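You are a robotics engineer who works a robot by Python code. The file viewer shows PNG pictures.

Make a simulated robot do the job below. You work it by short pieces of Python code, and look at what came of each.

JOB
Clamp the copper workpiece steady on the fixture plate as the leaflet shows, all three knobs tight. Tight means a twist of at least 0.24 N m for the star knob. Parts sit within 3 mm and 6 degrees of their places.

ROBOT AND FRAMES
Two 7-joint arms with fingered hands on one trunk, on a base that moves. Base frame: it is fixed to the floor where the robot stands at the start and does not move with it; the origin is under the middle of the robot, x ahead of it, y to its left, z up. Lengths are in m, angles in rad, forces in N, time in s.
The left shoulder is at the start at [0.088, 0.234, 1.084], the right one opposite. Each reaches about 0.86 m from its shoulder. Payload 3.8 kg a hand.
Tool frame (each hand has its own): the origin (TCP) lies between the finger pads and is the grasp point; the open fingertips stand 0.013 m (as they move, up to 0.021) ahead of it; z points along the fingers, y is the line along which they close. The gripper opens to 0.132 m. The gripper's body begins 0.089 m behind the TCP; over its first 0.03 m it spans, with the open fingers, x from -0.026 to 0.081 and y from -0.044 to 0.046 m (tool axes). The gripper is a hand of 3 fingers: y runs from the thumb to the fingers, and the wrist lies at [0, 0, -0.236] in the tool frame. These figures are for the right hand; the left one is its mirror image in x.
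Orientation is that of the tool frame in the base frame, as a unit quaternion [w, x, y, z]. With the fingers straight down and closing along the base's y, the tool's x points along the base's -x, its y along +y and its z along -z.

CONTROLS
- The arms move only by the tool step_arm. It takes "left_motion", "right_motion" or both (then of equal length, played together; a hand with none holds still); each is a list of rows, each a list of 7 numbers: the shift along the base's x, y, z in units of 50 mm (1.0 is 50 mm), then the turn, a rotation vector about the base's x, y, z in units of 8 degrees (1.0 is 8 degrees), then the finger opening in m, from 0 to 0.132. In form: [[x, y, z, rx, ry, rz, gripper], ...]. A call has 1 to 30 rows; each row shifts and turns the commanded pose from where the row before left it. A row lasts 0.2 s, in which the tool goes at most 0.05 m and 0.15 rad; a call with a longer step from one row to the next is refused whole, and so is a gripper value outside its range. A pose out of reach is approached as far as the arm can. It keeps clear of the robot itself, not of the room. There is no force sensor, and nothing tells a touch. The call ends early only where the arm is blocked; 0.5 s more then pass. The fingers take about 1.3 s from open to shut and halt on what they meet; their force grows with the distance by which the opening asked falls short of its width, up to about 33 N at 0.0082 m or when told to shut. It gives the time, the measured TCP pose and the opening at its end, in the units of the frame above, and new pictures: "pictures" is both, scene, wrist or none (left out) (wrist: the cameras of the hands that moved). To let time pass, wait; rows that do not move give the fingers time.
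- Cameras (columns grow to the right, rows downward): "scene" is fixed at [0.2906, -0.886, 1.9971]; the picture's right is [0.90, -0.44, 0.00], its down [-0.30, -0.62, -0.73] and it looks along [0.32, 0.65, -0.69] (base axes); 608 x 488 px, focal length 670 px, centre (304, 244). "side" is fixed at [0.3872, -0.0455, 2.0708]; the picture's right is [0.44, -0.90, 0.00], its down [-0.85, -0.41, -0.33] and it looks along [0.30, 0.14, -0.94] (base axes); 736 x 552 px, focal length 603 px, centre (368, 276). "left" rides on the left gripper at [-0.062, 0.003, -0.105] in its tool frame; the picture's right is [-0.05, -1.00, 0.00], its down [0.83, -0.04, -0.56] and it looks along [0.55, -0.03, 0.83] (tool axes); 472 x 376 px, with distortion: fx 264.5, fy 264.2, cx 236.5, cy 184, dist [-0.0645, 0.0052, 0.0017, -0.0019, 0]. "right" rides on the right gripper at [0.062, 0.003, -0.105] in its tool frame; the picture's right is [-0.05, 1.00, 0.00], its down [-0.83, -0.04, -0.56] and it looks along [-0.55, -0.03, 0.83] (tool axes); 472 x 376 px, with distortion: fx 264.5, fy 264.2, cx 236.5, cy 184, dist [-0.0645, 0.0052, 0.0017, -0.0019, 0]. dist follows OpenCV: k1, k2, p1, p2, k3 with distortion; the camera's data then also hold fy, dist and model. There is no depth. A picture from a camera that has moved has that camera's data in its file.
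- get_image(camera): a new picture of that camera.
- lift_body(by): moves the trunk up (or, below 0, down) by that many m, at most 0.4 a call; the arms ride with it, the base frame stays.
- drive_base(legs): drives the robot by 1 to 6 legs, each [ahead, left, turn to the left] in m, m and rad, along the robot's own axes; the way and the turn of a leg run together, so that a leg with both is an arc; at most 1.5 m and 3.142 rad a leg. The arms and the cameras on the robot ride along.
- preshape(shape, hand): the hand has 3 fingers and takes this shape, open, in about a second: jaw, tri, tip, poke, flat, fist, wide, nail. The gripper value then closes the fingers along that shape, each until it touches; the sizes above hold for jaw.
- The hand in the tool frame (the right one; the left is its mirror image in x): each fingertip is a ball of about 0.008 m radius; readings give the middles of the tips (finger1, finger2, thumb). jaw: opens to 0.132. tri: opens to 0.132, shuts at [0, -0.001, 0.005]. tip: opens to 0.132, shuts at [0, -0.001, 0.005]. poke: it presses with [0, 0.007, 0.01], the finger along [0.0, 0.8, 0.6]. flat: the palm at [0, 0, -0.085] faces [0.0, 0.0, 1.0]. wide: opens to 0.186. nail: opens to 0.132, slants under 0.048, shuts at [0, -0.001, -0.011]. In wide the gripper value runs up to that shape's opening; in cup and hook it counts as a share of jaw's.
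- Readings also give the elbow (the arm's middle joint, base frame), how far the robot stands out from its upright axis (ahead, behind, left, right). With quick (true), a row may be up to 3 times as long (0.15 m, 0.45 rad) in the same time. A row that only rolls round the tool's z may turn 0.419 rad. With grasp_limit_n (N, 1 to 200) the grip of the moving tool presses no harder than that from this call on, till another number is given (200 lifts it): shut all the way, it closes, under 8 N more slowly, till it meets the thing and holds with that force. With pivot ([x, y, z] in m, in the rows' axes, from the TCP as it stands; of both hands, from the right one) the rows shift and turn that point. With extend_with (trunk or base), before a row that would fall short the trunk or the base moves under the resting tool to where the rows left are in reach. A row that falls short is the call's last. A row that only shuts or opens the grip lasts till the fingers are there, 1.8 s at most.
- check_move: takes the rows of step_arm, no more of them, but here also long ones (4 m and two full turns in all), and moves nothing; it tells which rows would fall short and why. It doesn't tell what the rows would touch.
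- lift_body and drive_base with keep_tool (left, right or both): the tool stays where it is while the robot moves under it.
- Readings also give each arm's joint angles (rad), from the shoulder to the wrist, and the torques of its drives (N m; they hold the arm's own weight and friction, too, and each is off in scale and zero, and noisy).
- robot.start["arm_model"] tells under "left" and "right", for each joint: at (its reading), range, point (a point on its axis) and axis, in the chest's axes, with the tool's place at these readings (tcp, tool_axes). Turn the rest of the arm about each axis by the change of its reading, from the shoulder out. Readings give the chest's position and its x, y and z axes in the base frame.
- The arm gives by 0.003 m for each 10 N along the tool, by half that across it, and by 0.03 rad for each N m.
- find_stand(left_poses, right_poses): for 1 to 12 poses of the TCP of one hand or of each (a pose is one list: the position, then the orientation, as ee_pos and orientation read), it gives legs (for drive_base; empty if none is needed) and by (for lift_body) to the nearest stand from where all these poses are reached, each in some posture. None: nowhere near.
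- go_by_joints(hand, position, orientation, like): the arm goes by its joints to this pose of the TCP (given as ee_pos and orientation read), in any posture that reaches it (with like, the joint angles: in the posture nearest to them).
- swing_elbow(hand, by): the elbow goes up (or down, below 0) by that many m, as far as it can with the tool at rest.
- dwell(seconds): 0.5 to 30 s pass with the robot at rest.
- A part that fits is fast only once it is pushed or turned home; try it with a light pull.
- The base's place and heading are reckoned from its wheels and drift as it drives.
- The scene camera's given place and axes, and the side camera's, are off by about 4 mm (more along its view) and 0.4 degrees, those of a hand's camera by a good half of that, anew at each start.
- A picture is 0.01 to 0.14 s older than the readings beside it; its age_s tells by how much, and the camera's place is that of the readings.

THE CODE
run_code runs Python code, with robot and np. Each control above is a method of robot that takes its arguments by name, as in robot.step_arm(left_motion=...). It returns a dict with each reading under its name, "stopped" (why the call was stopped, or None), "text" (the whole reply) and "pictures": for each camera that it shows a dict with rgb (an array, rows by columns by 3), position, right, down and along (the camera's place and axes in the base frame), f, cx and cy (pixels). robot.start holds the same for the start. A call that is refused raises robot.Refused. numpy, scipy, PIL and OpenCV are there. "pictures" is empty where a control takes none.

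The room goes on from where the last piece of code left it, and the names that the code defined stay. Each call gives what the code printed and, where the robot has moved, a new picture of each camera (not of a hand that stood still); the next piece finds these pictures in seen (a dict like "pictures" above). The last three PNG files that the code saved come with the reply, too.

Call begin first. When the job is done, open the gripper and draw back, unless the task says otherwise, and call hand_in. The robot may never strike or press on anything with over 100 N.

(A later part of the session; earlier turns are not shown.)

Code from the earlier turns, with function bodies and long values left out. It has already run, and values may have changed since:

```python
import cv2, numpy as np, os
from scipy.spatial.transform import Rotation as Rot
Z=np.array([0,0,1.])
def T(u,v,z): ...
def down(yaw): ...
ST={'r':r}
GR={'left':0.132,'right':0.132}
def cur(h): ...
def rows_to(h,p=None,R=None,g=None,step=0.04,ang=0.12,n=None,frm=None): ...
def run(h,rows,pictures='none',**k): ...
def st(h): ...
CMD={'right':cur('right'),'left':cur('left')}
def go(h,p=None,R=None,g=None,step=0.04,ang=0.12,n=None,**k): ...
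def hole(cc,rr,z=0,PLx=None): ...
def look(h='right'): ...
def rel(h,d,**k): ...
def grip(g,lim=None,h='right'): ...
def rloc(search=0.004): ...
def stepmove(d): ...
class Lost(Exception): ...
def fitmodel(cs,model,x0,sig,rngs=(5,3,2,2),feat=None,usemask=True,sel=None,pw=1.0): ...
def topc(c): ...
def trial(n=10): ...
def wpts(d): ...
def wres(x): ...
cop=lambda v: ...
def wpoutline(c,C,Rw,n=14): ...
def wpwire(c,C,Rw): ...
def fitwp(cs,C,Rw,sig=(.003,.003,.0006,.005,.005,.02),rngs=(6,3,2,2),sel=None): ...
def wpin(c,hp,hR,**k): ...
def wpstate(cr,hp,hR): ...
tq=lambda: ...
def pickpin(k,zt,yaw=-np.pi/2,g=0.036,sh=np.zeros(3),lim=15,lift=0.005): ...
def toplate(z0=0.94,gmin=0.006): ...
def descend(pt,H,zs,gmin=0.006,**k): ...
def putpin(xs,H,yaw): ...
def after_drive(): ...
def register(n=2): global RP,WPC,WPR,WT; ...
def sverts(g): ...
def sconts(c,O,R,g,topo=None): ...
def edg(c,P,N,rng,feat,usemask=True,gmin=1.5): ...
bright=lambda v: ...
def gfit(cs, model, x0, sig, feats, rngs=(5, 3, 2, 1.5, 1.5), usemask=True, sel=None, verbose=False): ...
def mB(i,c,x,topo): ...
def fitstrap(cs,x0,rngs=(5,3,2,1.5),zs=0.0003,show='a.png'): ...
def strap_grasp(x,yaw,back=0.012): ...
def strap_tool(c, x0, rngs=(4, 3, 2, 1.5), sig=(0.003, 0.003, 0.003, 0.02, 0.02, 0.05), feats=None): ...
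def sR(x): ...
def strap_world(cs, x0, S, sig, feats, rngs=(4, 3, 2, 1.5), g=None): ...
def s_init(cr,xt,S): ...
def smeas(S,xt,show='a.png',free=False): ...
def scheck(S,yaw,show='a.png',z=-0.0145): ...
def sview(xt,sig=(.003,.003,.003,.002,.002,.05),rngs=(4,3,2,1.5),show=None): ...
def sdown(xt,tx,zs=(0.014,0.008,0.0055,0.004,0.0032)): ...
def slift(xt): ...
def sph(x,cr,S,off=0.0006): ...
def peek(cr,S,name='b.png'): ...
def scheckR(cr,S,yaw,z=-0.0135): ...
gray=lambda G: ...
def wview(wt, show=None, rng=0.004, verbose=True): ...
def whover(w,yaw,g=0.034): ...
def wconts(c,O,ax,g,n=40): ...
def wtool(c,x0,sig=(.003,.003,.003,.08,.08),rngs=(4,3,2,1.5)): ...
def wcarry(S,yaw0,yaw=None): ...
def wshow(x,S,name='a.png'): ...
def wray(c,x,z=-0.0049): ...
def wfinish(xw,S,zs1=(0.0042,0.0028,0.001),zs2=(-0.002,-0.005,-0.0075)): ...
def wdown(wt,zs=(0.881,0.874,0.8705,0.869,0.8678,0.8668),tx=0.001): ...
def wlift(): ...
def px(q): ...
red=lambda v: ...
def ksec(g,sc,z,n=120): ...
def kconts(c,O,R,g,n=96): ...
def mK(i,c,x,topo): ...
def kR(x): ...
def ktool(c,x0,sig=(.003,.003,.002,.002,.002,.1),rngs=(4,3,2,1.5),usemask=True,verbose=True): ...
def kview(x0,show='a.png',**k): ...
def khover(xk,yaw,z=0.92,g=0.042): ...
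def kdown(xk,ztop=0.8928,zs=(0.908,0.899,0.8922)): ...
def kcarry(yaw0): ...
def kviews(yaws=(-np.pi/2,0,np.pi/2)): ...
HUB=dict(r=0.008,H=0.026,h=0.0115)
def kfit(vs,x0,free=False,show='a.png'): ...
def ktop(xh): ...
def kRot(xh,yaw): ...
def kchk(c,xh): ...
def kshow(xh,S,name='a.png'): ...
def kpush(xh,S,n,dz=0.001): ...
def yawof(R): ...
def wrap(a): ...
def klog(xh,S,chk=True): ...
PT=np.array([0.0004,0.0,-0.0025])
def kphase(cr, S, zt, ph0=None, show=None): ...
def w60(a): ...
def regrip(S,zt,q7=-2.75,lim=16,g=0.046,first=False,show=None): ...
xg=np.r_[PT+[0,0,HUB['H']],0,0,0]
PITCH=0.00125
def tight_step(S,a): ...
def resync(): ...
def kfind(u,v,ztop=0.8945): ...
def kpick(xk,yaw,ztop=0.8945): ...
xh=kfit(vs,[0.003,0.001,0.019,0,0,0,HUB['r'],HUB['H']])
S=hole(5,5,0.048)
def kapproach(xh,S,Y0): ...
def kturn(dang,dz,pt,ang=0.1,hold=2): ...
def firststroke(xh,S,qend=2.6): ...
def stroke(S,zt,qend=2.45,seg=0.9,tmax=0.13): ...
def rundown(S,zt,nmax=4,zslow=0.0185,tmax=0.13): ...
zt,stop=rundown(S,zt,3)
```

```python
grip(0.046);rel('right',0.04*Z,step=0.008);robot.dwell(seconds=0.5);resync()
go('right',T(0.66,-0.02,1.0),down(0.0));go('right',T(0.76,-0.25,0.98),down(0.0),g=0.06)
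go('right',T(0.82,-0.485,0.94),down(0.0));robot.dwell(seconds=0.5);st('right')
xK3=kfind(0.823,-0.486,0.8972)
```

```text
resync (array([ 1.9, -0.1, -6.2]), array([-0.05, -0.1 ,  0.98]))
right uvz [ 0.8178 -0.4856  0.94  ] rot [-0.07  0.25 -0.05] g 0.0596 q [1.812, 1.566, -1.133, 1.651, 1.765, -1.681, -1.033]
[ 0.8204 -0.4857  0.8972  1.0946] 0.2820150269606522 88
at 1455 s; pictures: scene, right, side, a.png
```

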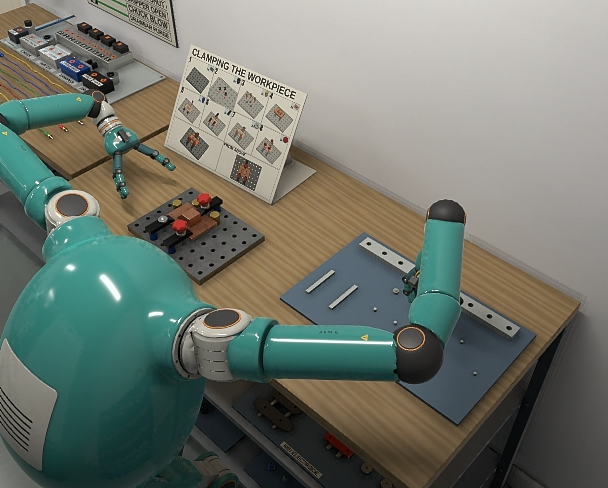

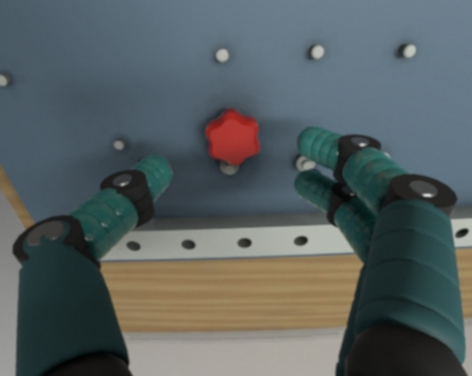

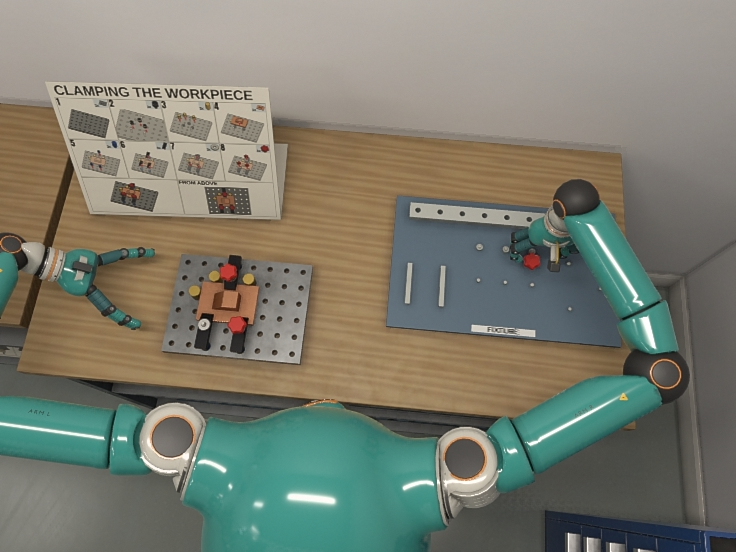

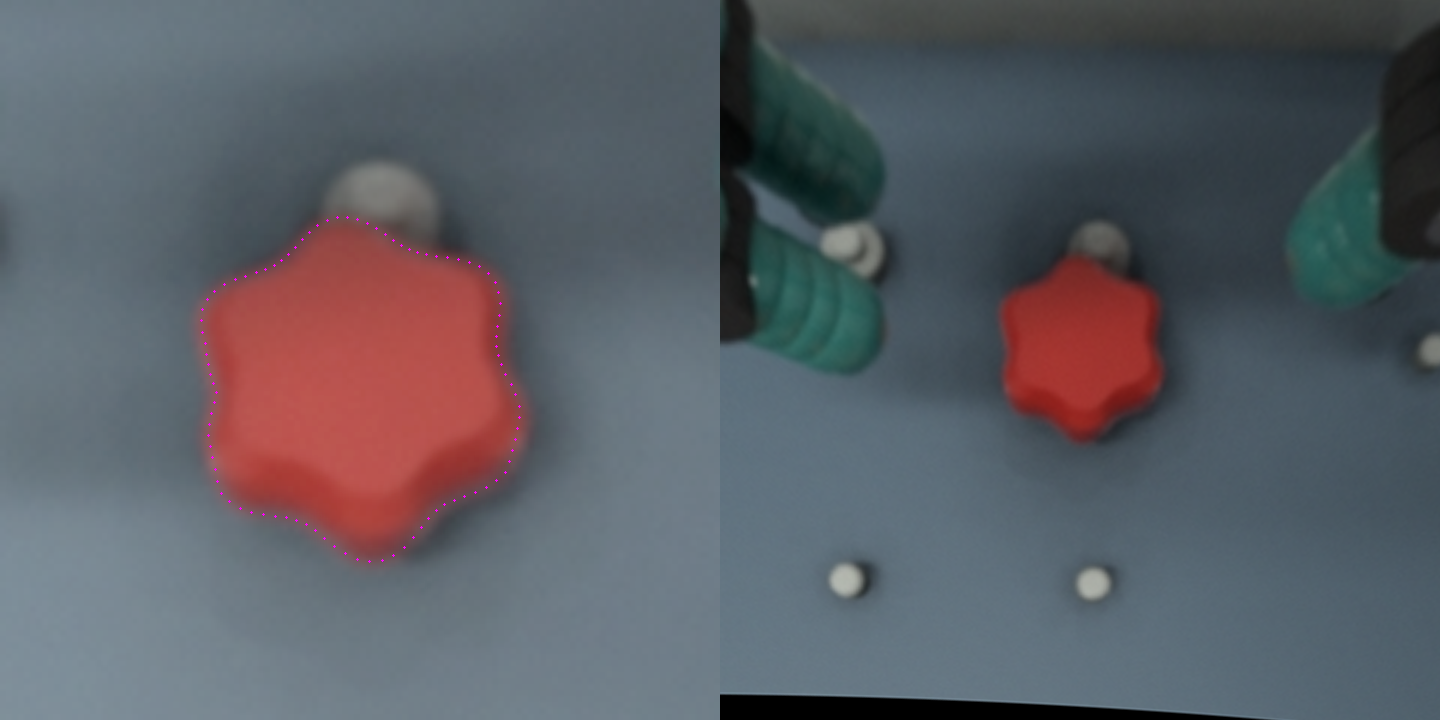

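```python
xk=kpick(xK3,xK3[3]-np.pi/3,ztop=0.8968)
kcarry(yawof(CMD['right'][1]))
vs=kviews((-np.pi/2,0))
xh=kfit(vs,[0.0015,0.001,0.0215,0,0,0,HUB['r'],HUB['H']])
print([kchk(v['cr'],xh) for v in vs])
```

```text
every row is in reach
knob [-2.7 -0.1 23.2] [-0.   0.  -0.6] 0.3 88 g 0.0436 z 0.92
knob [ 1.  -0.3 12.2] [-0.   0.  -0.3] 0.27 89 g 0.0436 z 0.909
knob [ 1.1 -0.4  2.2] [ 0.   0.  -0.2] 0.29 83 g 0.0436 z 0.899
knob [ 0.   0.2 -2.5] [ 0.  -0.  -0.3] 0.3 84 g 0.0436 z 0.8943
g 0.0262 tips [[12.0, 20.2, 4.5], [-11.8, 21.5, 6.3], [0.4, -22.4, 3.6]] err (array([-0.4, -0. , -0.7]), array([-0.1 ,  0.13, -0.43]))
knob [-0.2  1.3 -2.6] [0.  0.  0.7] 0.23 57 g 0.0262 z 0.8943
g 0.0262 tips [[12.0, 20.2, 4.5], [-11.8, 21.5, 6.3], [0.4, -22.4, 3.6]] err (array([-2.2,  1. , -0.6]), array([-0.1 ,  0.13, -0.43]))
knob [ 0.   1.2 -2.6] [ 0.  -0.   0.6] 0.21 64 g 0.0262 z 0.9143
every row is in reach
 g 0.0262 g 0.0264 g 0.0264 g 0.0264 g 0.0265
 g 0.0265
12 0.062
 g 0.0265
15 0.053
[(29, -0.03), (12, -0.16), (29, 0.08), (56, 0.04), (37, -0.02)]
hub [-0.03  1.11 22.82] [0.44 0.93 2.05] [ 8.62 25.36] 0.16 163
[array([ 0.1, -0.1, -0.1]), array([-1.3, -1.1, -1.4])]
at 1482 s; pictures: scene, right, side, b.png, a.png
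```

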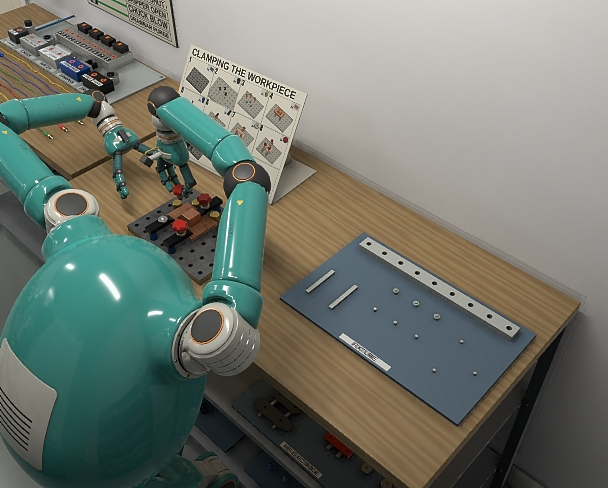

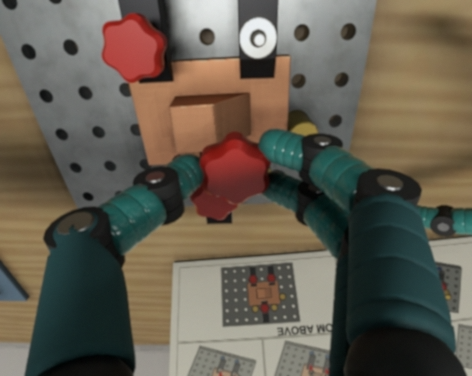

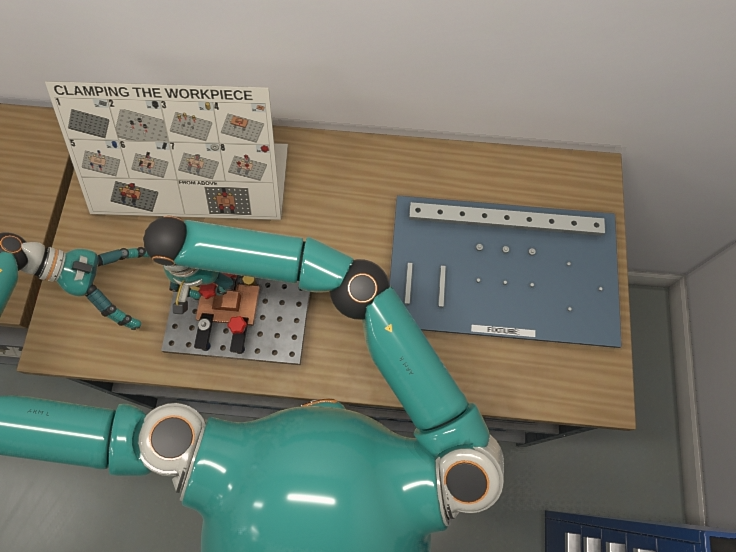

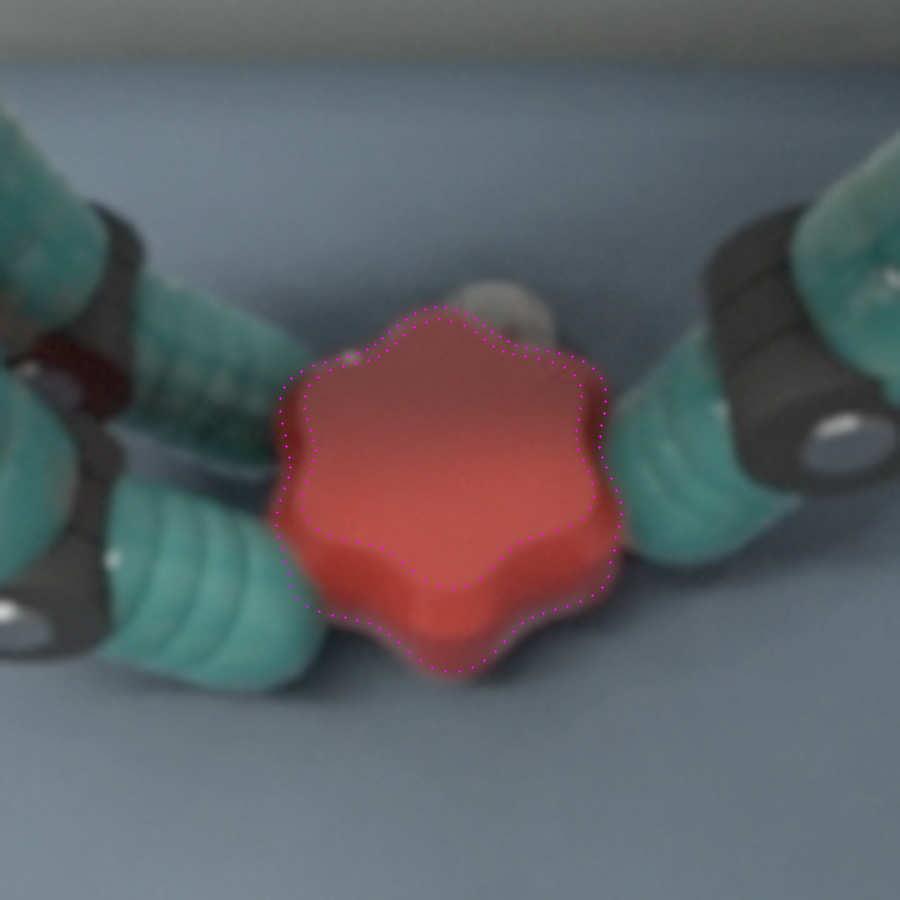

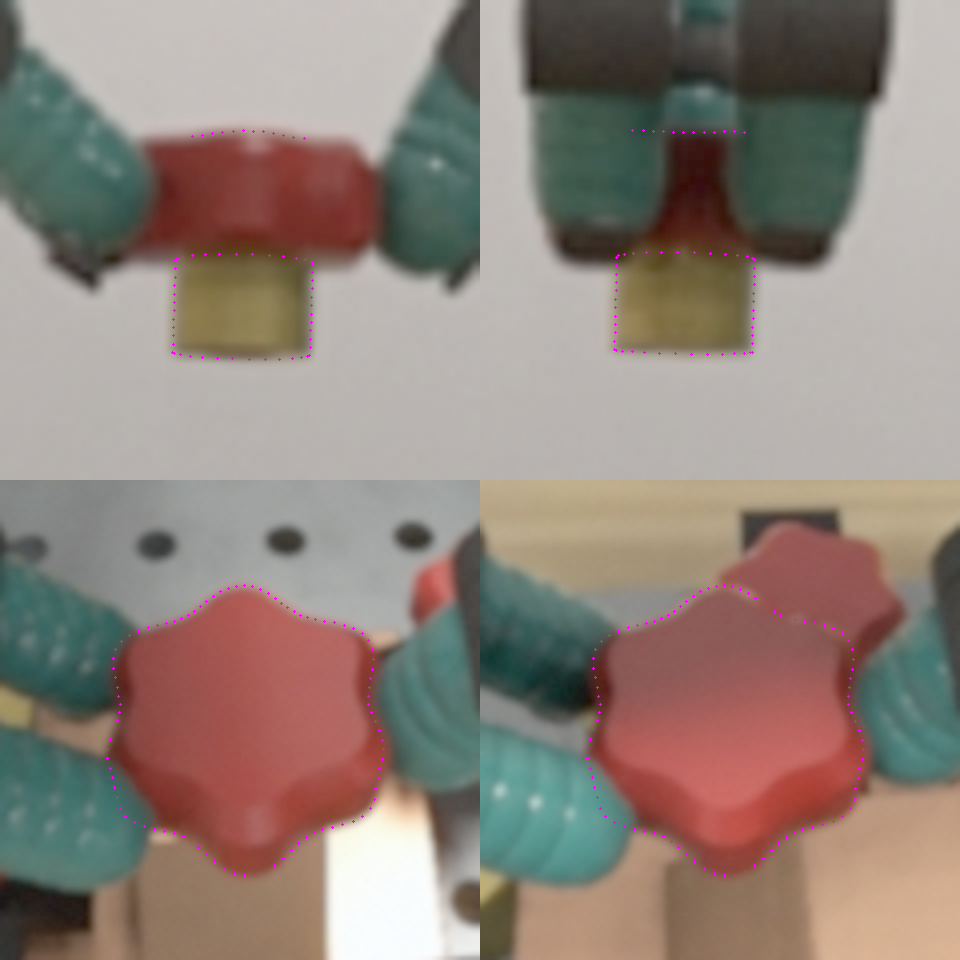

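```python
S=hole(3,5,0.048)
cr,cl=kapproach(xh,S,2.8)
```

```text
every row is in reach
 g 0.0265 g 0.0265 g 0.0265
right uvz [0.6216 0.167  0.9601] rot [  1.56   0.37 160.46] g 0.0265 q [2.346, -0.119, -1.089, 1.058, 1.667, -1.744, -2.677]
6 0.026 hub [-3.23  0.74 11.68] tilt [ 0.02 -0.11] grip shift [ 0.3 -0.1 -0.9]
at 1490 s; pictures: scene, right, side, a.png
```

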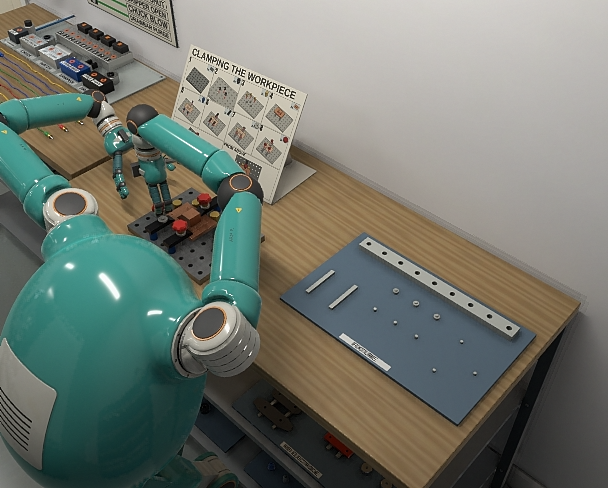

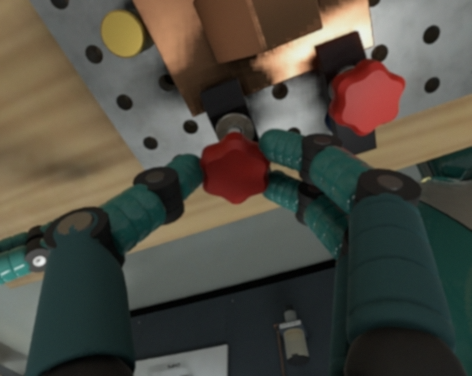

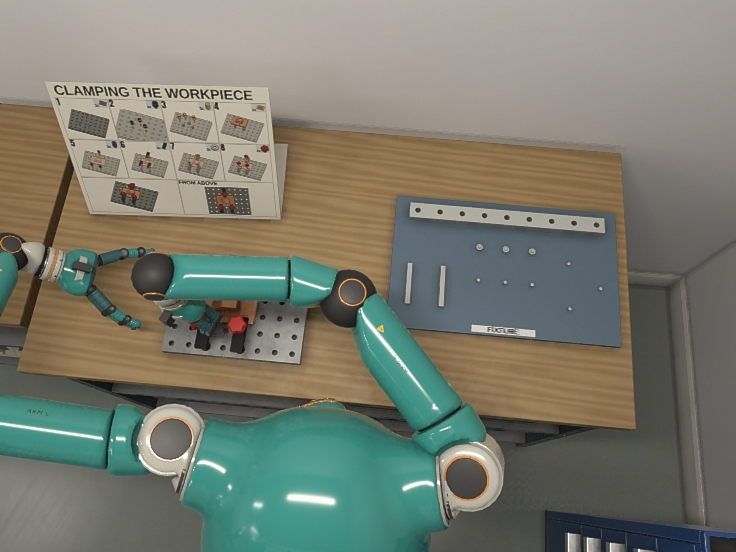

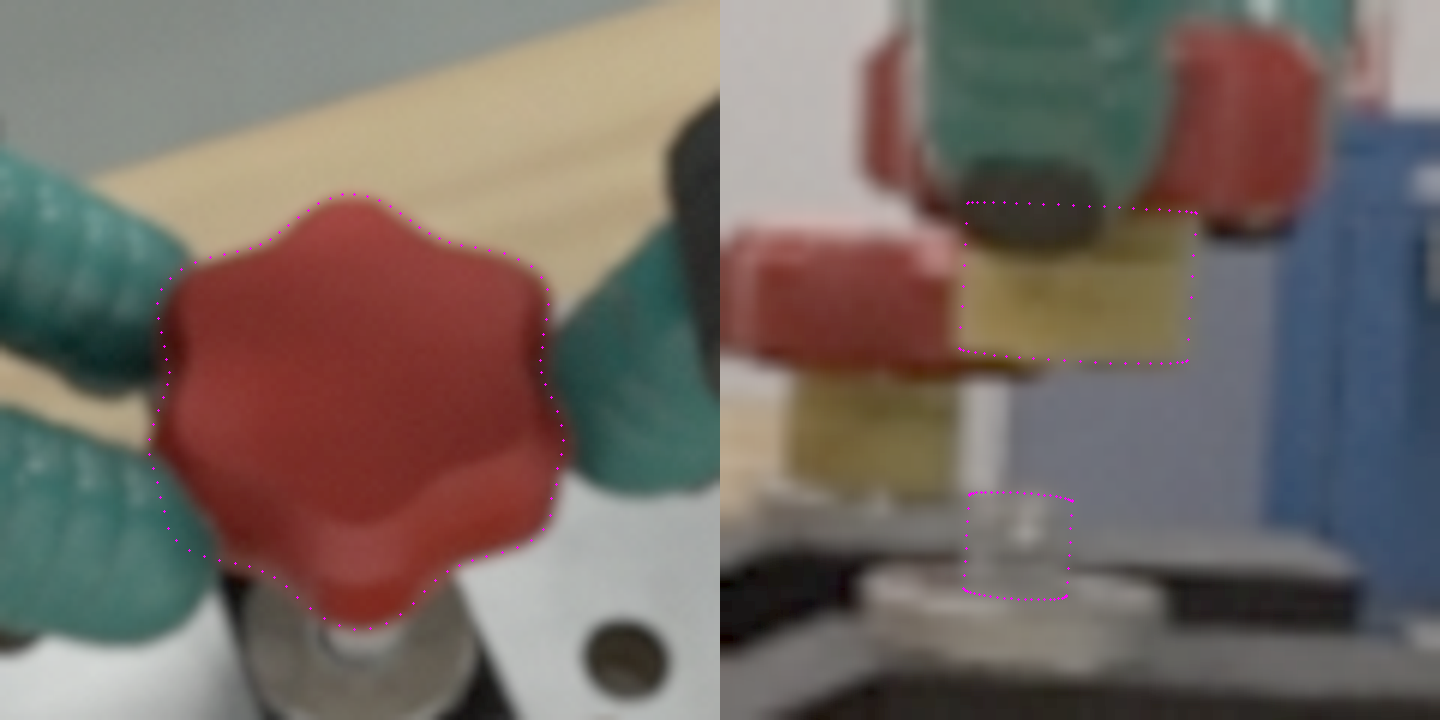

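```python
xh[0]+=0.0003
def rloc5():
    cr=rloc()
    if len(cr['det'])<5 or cr['e']>0.25: raise Lost('few holes')
    return cr
cr,e=descend(xh[:3],S,[0.009,0.0065,0.0045,0.003,0.0018,0.0007],gain=0.9,gmin=0.02,dz=0.0002,loc=rloc5)
cr,cl=kshow(xh,S,'b.png')
if np.abs(e[:2]).max()<0.7:
    kpush(xh,S,4)
    cr,cl=kshow(xh,S)
```

```text
z9.0 [-0.2   0.99  9.03] 8 0.059
 z6.5 [-0.38 -0.42  6.33] 8 0.046
 z4.5 [-0.24 -0.43  4.71] 8 0.04
 z3.0 [-0.15  0.97  2.53] 8 0.075
 z1.8 [-0.31 -0.44  2.35] 8 0.058
 z0.7 [-0.13 -0.52  0.86] 8 0.051
8 0.051 hub [-0.13 -0.54  0.86] tilt [ 0.02 -0.09] grip shift [ 0.  -0.1 -0.5]
[-0.08 -0.49 -0.39] 8 [ 0.1 -0.1 -0. ] 0.9481 [19.43  9.58  6.28 -2.89  0.27  0.08 -0.01]
[ 0.21 -0.36 -2.11] 8 [ 0.2 -0.2 -0.8] 0.9471 [19.95  9.18  6.5  -2.83  0.42  0.08 -0.04]
[ 0.26 -0.36 -2.21] 8 [ 0.1 -0.2 -0.6] 0.9461 [19.71  8.99  6.01 -2.99  0.28  0.11 -0.02]
[ 0.26 -0.36 -2.45] 8 [-0.  -0.2 -0.7] 0.9451 [18.53  8.7   5.29 -2.99  0.28  0.09  0.  ]
8 0.056 hub [ 0.23 -0.36 -2.45] tilt [-0.01 -0.07] grip shift [-0.1 -0.3 -0.9]
at 1497 s; pictures: scene, right, side, b.png, a.png
```

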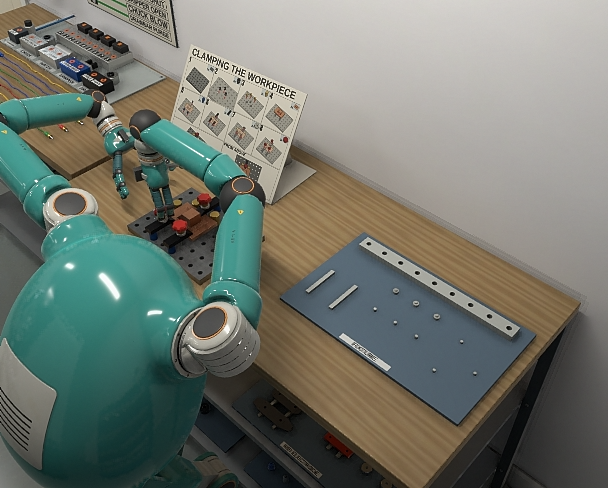

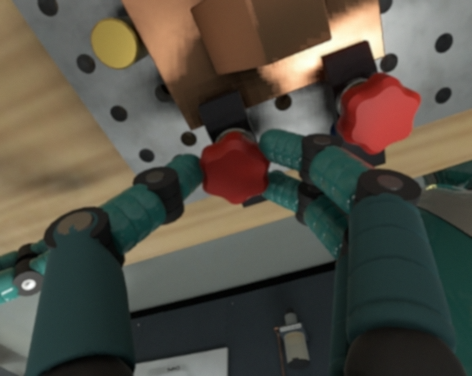

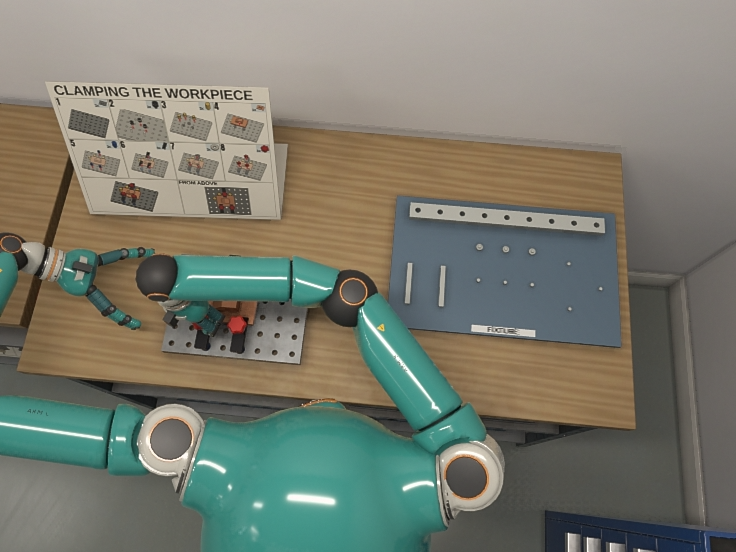

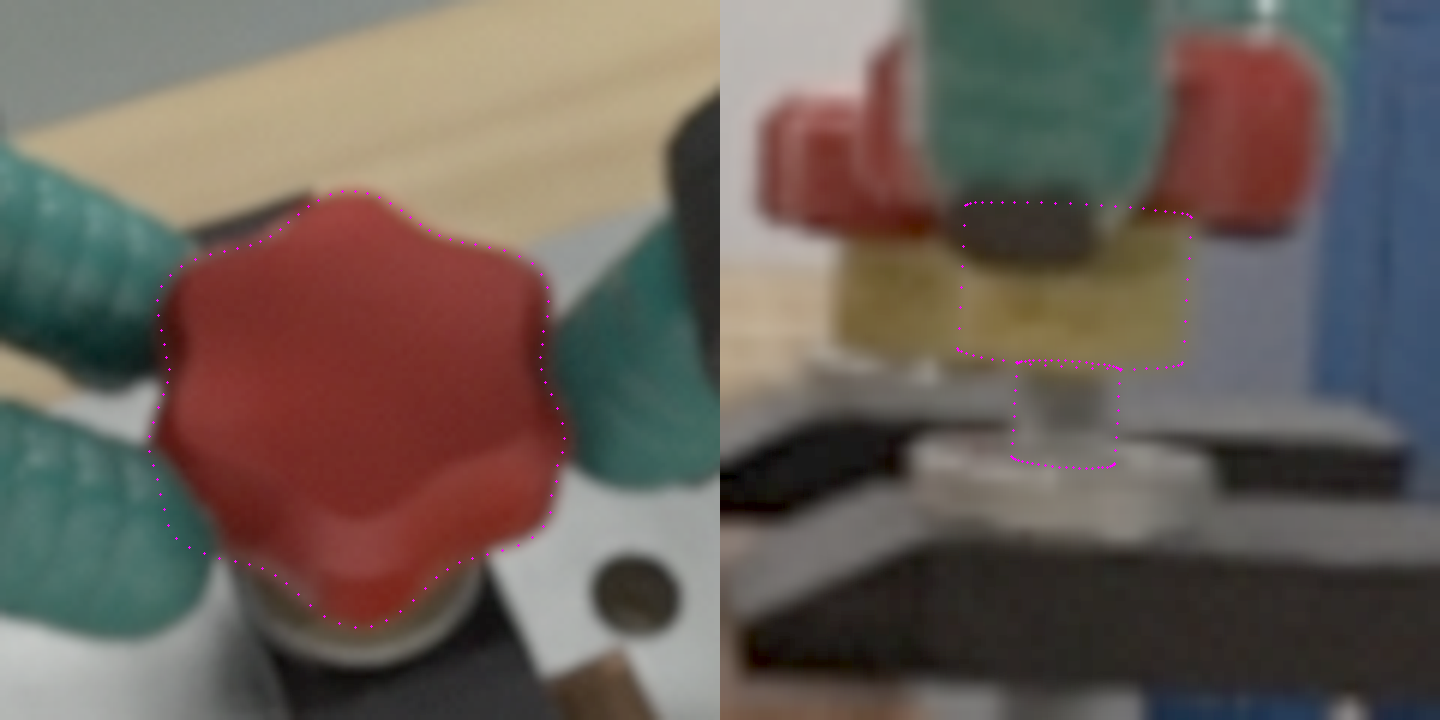

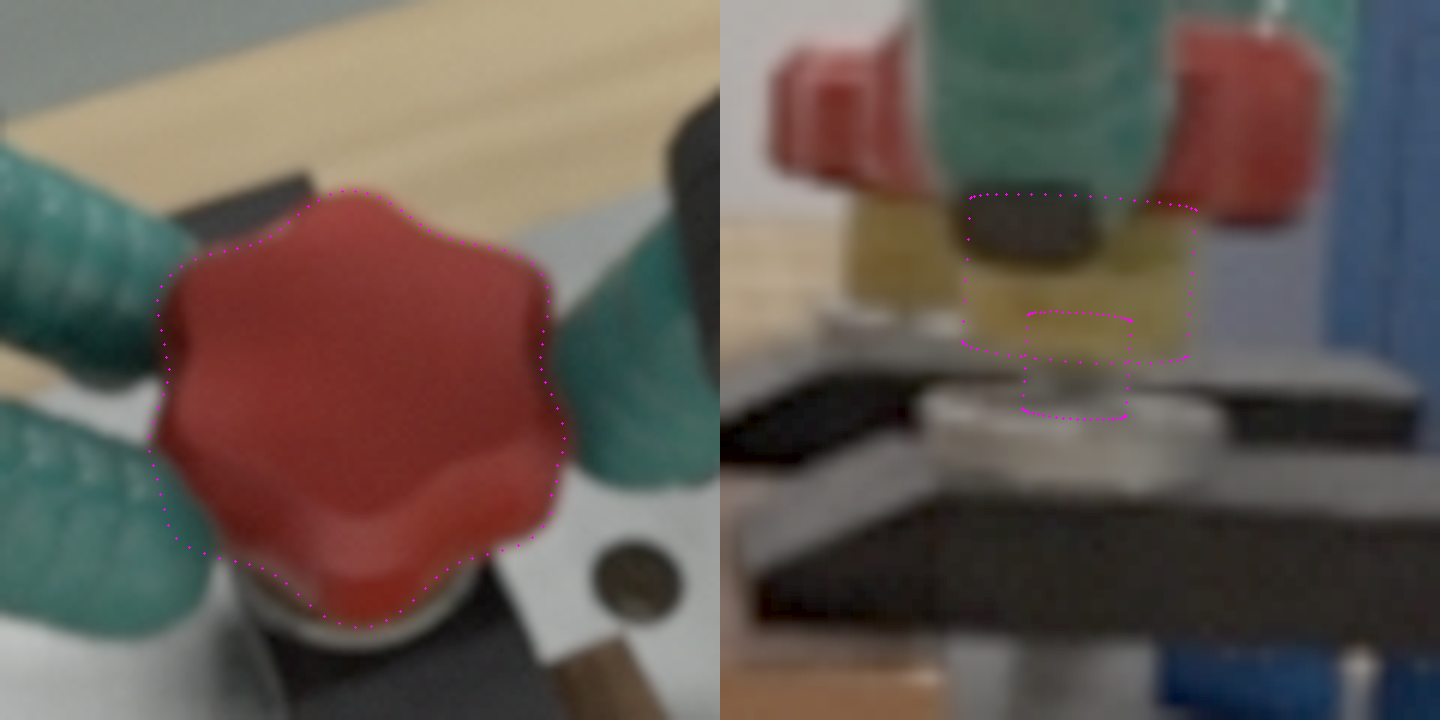

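```python
z0,pull=firststroke(xh,S)
cr,cl=kshow(xh,S)
```

```text
q7 -2.00 hub [-0.13 -0.6  -2.76] 4 cmd z -3.27 err [-4.1  0.2  2.1] lag -0.29/-0.38 shift [-0.2 -0.4 -0.4] g 0.0265 tq [17.32  5.23  0.17  0.11  0.03]
q7 -1.33 hub [-0.05 -0.31 -2.53] 4 cmd z -3.37 err [-4.4  0.5  2.1] lag -0.23/-0.23 shift [-0.3 -0.5  0. ] g 0.0264 tq [17.55  4.93 -0.36  0.19  0.  ]
q7 -0.67 hub [-0.32 -0.3  -2.93] 10 cmd z -3.47 err [-4.7 -0.3  2.4] lag -0.17/-0.24 shift [-0.4  0.1 -0.6] g 0.0264 tq [17.62  4.79 -0.39  0.11  0.05]
q7 -0.00 hub [-0.36 -0.67 -3.38] 12 cmd z -3.57 err [-3.9  1.6  1.4] lag -0.05/-0.16 shift [-0.6  0.6  0.8] g 0.0271 tq [17.08  4.49 -0.05 -0.47  0.04]
q7 0.64 hub [-0.76 -0.37 -4.14] 13 cmd z -3.67 err [-3.7  1.4  0.6] lag -0.01/-0.06 shift [-1.1  0.8 -4.4] g 0.028 tq [16.87  4.71 -0.14 -0.43 -0.02]
q7 1.30 hub [-0.7   0.18 -4.31] 14 cmd z -3.77 err [-3.3  1.7  0.4] lag -0.41/-0.38 shift [-1.2  0.3 -2.2] g 0.028 tq [16.57  4.18 -0.2  -0.6   0.03]
q7 1.93 hub [-0.29  0.49 -4.57] 9 cmd z -3.87 err [-2.4  1.6 -0.1] lag -0.07/-0.06 shift [-1.1 -0.1 -2.7] g 0.0281 tq [17.07  4.2   0.21 -0.72  0.06]
q7 2.57 hub [ 0.2   0.34 -4.8 ] 8 cmd z -3.97 err [-2.9  1.8 -0.5] lag -0.24/-0.19 shift [-1.  -0.4 -0.8] g 0.029 tq [16.38  4.78  0.28 -0.7  -0.04]
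q7 2.56 hub [ 0.27  0.36 -4.31] 7 cmd z 0.03 err [-3.   1.8 -4. ] lag -0.16/-0.19 shift [-0.6 -0.4  0. ] g 0.0284 tq [19.68  6.08  0.37 -0.62  0.  ]
q7 2.57 hub [ 0.28  0.39 -4.55] 7 cmd z -2.47 err [-3.   1.8 -1.8] lag -0.18/-0.19 shift [-0.9 -0.2 -0.5] g 0.0284 tq [18.76  5.45  0.36 -0.58  0.02]
pull moved it by 0.48626707472354536
7 0.043 hub [ 0.28  0.39 -4.55] tilt [ 0.24 -0.13] grip shift [-0.6 -0.3  1.9]
at 1514 s; pictures: scene, right, side, a.png
```

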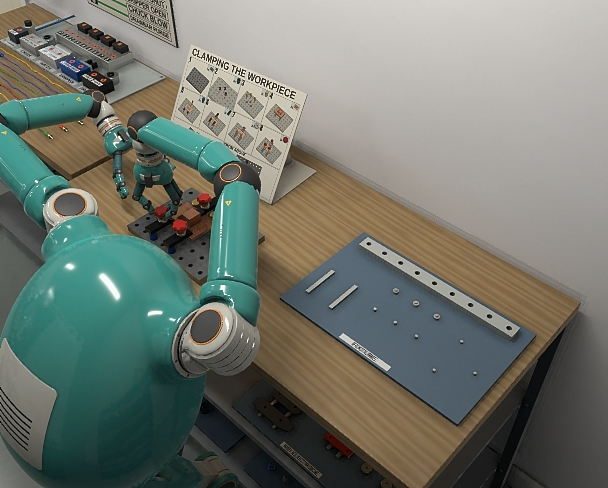

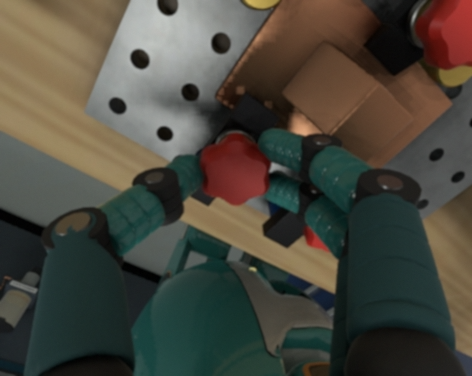

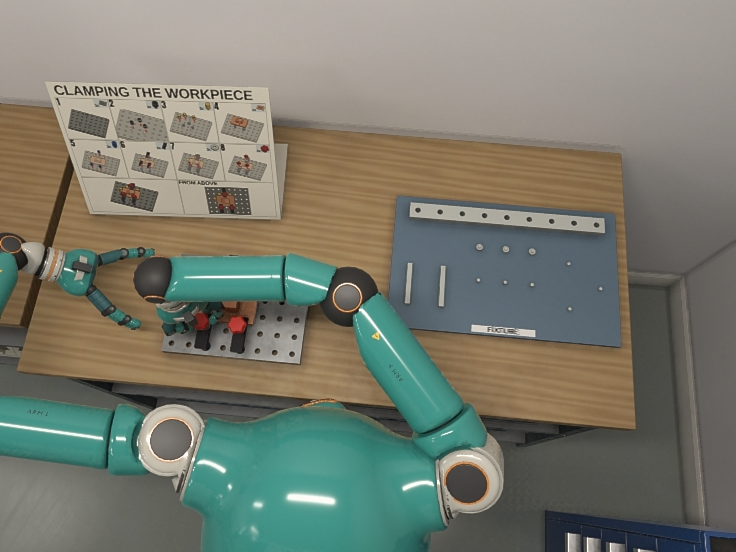

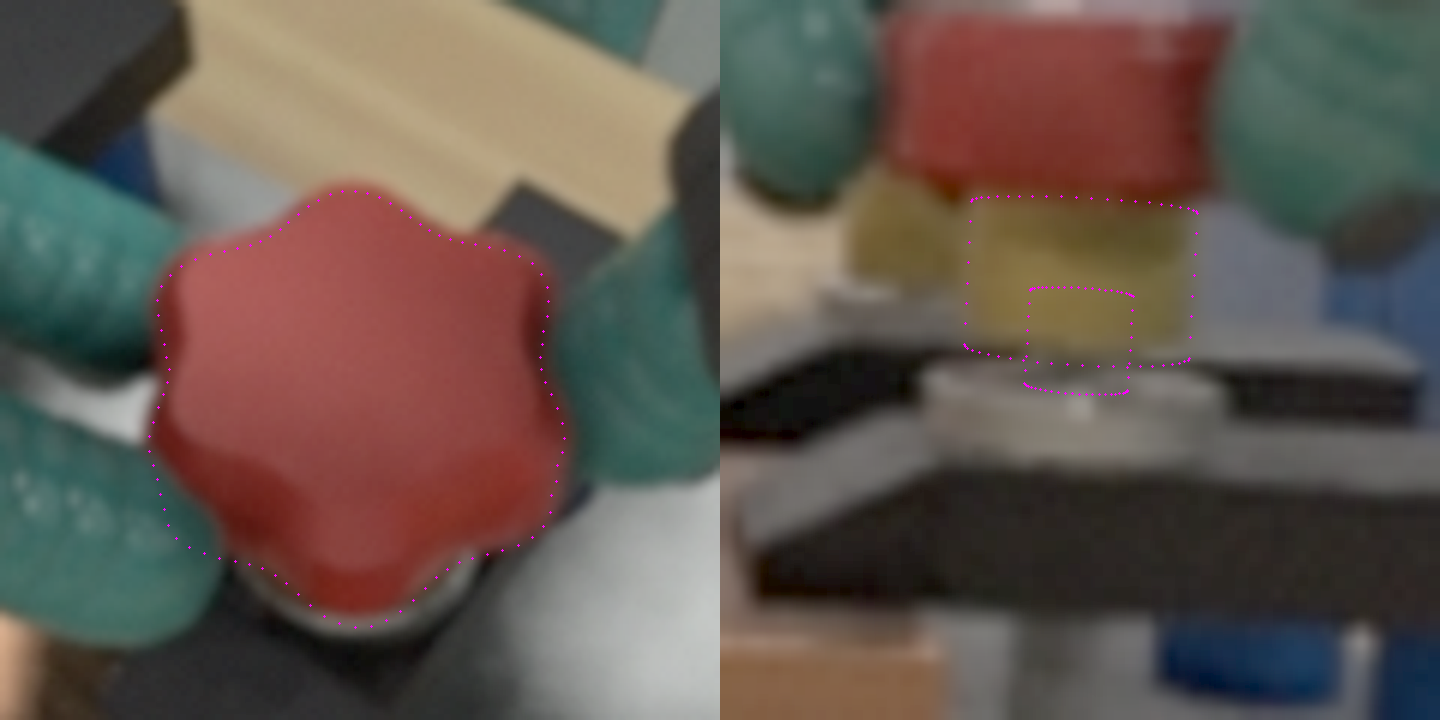

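```python
OFF={}
def rlocF():
    try:
        cr=rloc();ok=len(cr['det'])>=6 and cr['e']<0.2
    except Exception: ok=False
    if ok: OFF['p']=cr['tp']-CMD['right'][0];return cr
    c=look('right');d=CMD['right'][0]+OFF['p']-c['tp'];c=dict(c);c['position']=np.array(c['position'])+d;c['tp']=c['tp']+d;c['det']=[];c['e']=9.;return c
def regrip(S,zt,q7=-2.7,lim=16,g=0.041,first=False,show=None):
    grip(g);stepmove(0.008*Z)
    if first:
        y=yawof(CMD['right'][1]);off=CMD['right'][0]-rloc5()['tp'];go('right',S+(zt+0.008)*Z-down(y).apply(PT)+off,down(y),step=0.004)
    kturn(ST['r']['right_joint angles'][6]-q7,0,PT,ang=0.145,hold=3)
    rloc5();cr,ee=descend(PT,S,[zt+0.0065],gain=0.9,gmin=0,dz=0.0002,verbose=False,loc=rlocF)
    ph,d,e=kphase(cr,S,zt,show=show)
    dy=-w60(ph)
    if ST['r']['right_joint angles'][6]-dy<-2.92: dy-=np.pi/3
    kturn(dy,0,PT,ang=0.145,hold=1)
    cr,ee=descend(PT,S,[zt+0.004,zt+0.0015,zt],gain=0.9,gmin=0,dz=0.0002,verbose=False,loc=rlocF)
    ph2,d,e=kphase(cr,S,zt,ph0=0.0,show=show)
    grip(0.0,lim)
    print('regrip phase %.1f -> %.1f'%(np.degrees(w60(ph)),np.degrees(ph2)),'off',d.round(2),round(e,2),'pos',ee.round(2),len(cr['det']),'g',ST['r']['right_gripper_width'],'q7',ST['r']['right_joint angles'][6])
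zt=-0.0035+0.0253
regrip(S,zt,first=True);zt,stop=stroke(S,zt)
if not stop:
    regrip(S,zt);zt,stop=stroke(S,zt)
print(zt,stop);cr,cl=kshow(xg,S);st('right')
```

```text
regrip phase 5.3 -> -0.4 off [0.26 0.2 ] 0.31 pos [ 0.22  0.19 22.13] 7 g 0.0289 q7 -2.571
q7 -1.73 hub [ 0.17  0.01 -3.69] 6 cmd z -2.88 err [-2.8  0.7  0.6] lag 0.01/-0.08 shift [ 0.2  0.1 -0.9] g 0.0278 tq [18.37  5.98  0.21 -0.02 -0.01]
q7 -0.90 hub [ 0.26 -0.12 -3.74] 7 cmd z -3.03 err [-3.  -0.2 -1. ] lag -0.13/-0.16 shift [ 0.1  0.2 -1.4] g 0.0278 tq [18.35  5.96  0.02  0.32 -0.02]
q7 -0.07 hub [ 0.2  -0.34 -4.11] 12 cmd z -3.18 err [-3.1 -0.  -1.1] lag -0.07/0.03 shift [ 0.2  0.8 -2.9] g 0.0283 tq [18.43  5.9   0.12  0.2  -0.02]
q7 0.78 hub [-0.13 -0.45 -4.59] 10 cmd z -3.33 err [-2.3 -0.  -0.6] lag -0.40/-0.40 shift [-0.2 -0.2 -2.7] g 0.0282 tq [17.61  5.    0.1  -0.01  0.01]
q7 1.61 hub [-0.31 -0.35 -4.72] 12 cmd z -3.48 err [-2.3  0.  -0.5] lag -0.32/-0.36 shift [-0.1 -0.1 -4.3] g 0.0282 tq [18.32  5.58  0.01 -0.21 -0.01]
q7 2.44 hub [-0.4   0.19 -4.81] 7 cmd z -3.63 err [-2.2  0.1 -0.4] lag -0.22/-0.17 shift [ 0.5  0.2 -3.5] g 0.0272 tq [18.54  5.4   0.14  0.07 -0.03]
regrip phase -8.9 -> 0.0 off [0.07 0.08] 0.35 pos [-0.1  -0.03 20.82] 7 g 0.0294 q7 -2.831
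q7 -1.96 hub [-0.05  0.18 -4.84] 4 cmd z -3.05 err [-3.2  0.9 -1. ] lag 0.07/-0.04 shift [ 0.5  0.2 -5.1] g 0.0272 tq [18.86  6.06  0.33  0.07  0.  ]
q7 -1.08 hub [ 0.57  0.06 -4.9 ] 5 cmd z -3.25 err [-2.8  0.8 -1.1] lag 0.17/0.12 shift [-0.1  0.6 -4.8] g 0.0281 tq [18.55  5.94  0.28  0.11 -0.04]
q7 -0.20 hub [ 0.49 -0.44 -5.2 ] 12 cmd z -3.45 err [-3.5  1.4 -0.1] lag -0.06/-0.03 shift [-0.1  0.9 -5.7] g 0.0276 tq [18.45  6.12  0.15  0.38 -0.02]
q7 0.68 hub [ 0.08 -0.72 -5.65] 10 cmd z -3.65 err [-3.7  1.3 -0.3] lag 0.25/0.20 shift [-0.4  0.6 -6.5] g 0.0278 tq [19.15  5.61 -0.27  0.23 -0.04]
q7 1.56 hub [-0.51 -0.49 -6.07] 13 cmd z -3.85 err [-3.6 -0.5 -2.8] lag 0.04/0.02 shift [-0.4 -0.  -7.5] g 0.0272 tq [17.37  4.99  0.06 -0.07 -0.05]
q7 2.43 hub [-0.51  0.03 -6.99] 7 cmd z -4.05 err [-3.7  1.2 -2.3] lag -0.12/-0.07 shift [ 0.2 -0.2 -8.2] g 0.0276 tq [17.62  4.79  0.11 -0.14  0.03]
0.019750421773038346 False
7 0.044 hub [-0.49  0.03 -6.99] tilt [ 0.12 -0.12] grip shift [ 0.1 -0.2 -8.8]
right uvz [0.6238 0.1664 0.942 ] rot [  -0.14    0.03 -132.26] g 0.0276 q [2.454, -0.058, -1.304, 1.11, 1.864, -1.567, 2.426]
at 1571 s; pictures: scene, right, side, a.png
```

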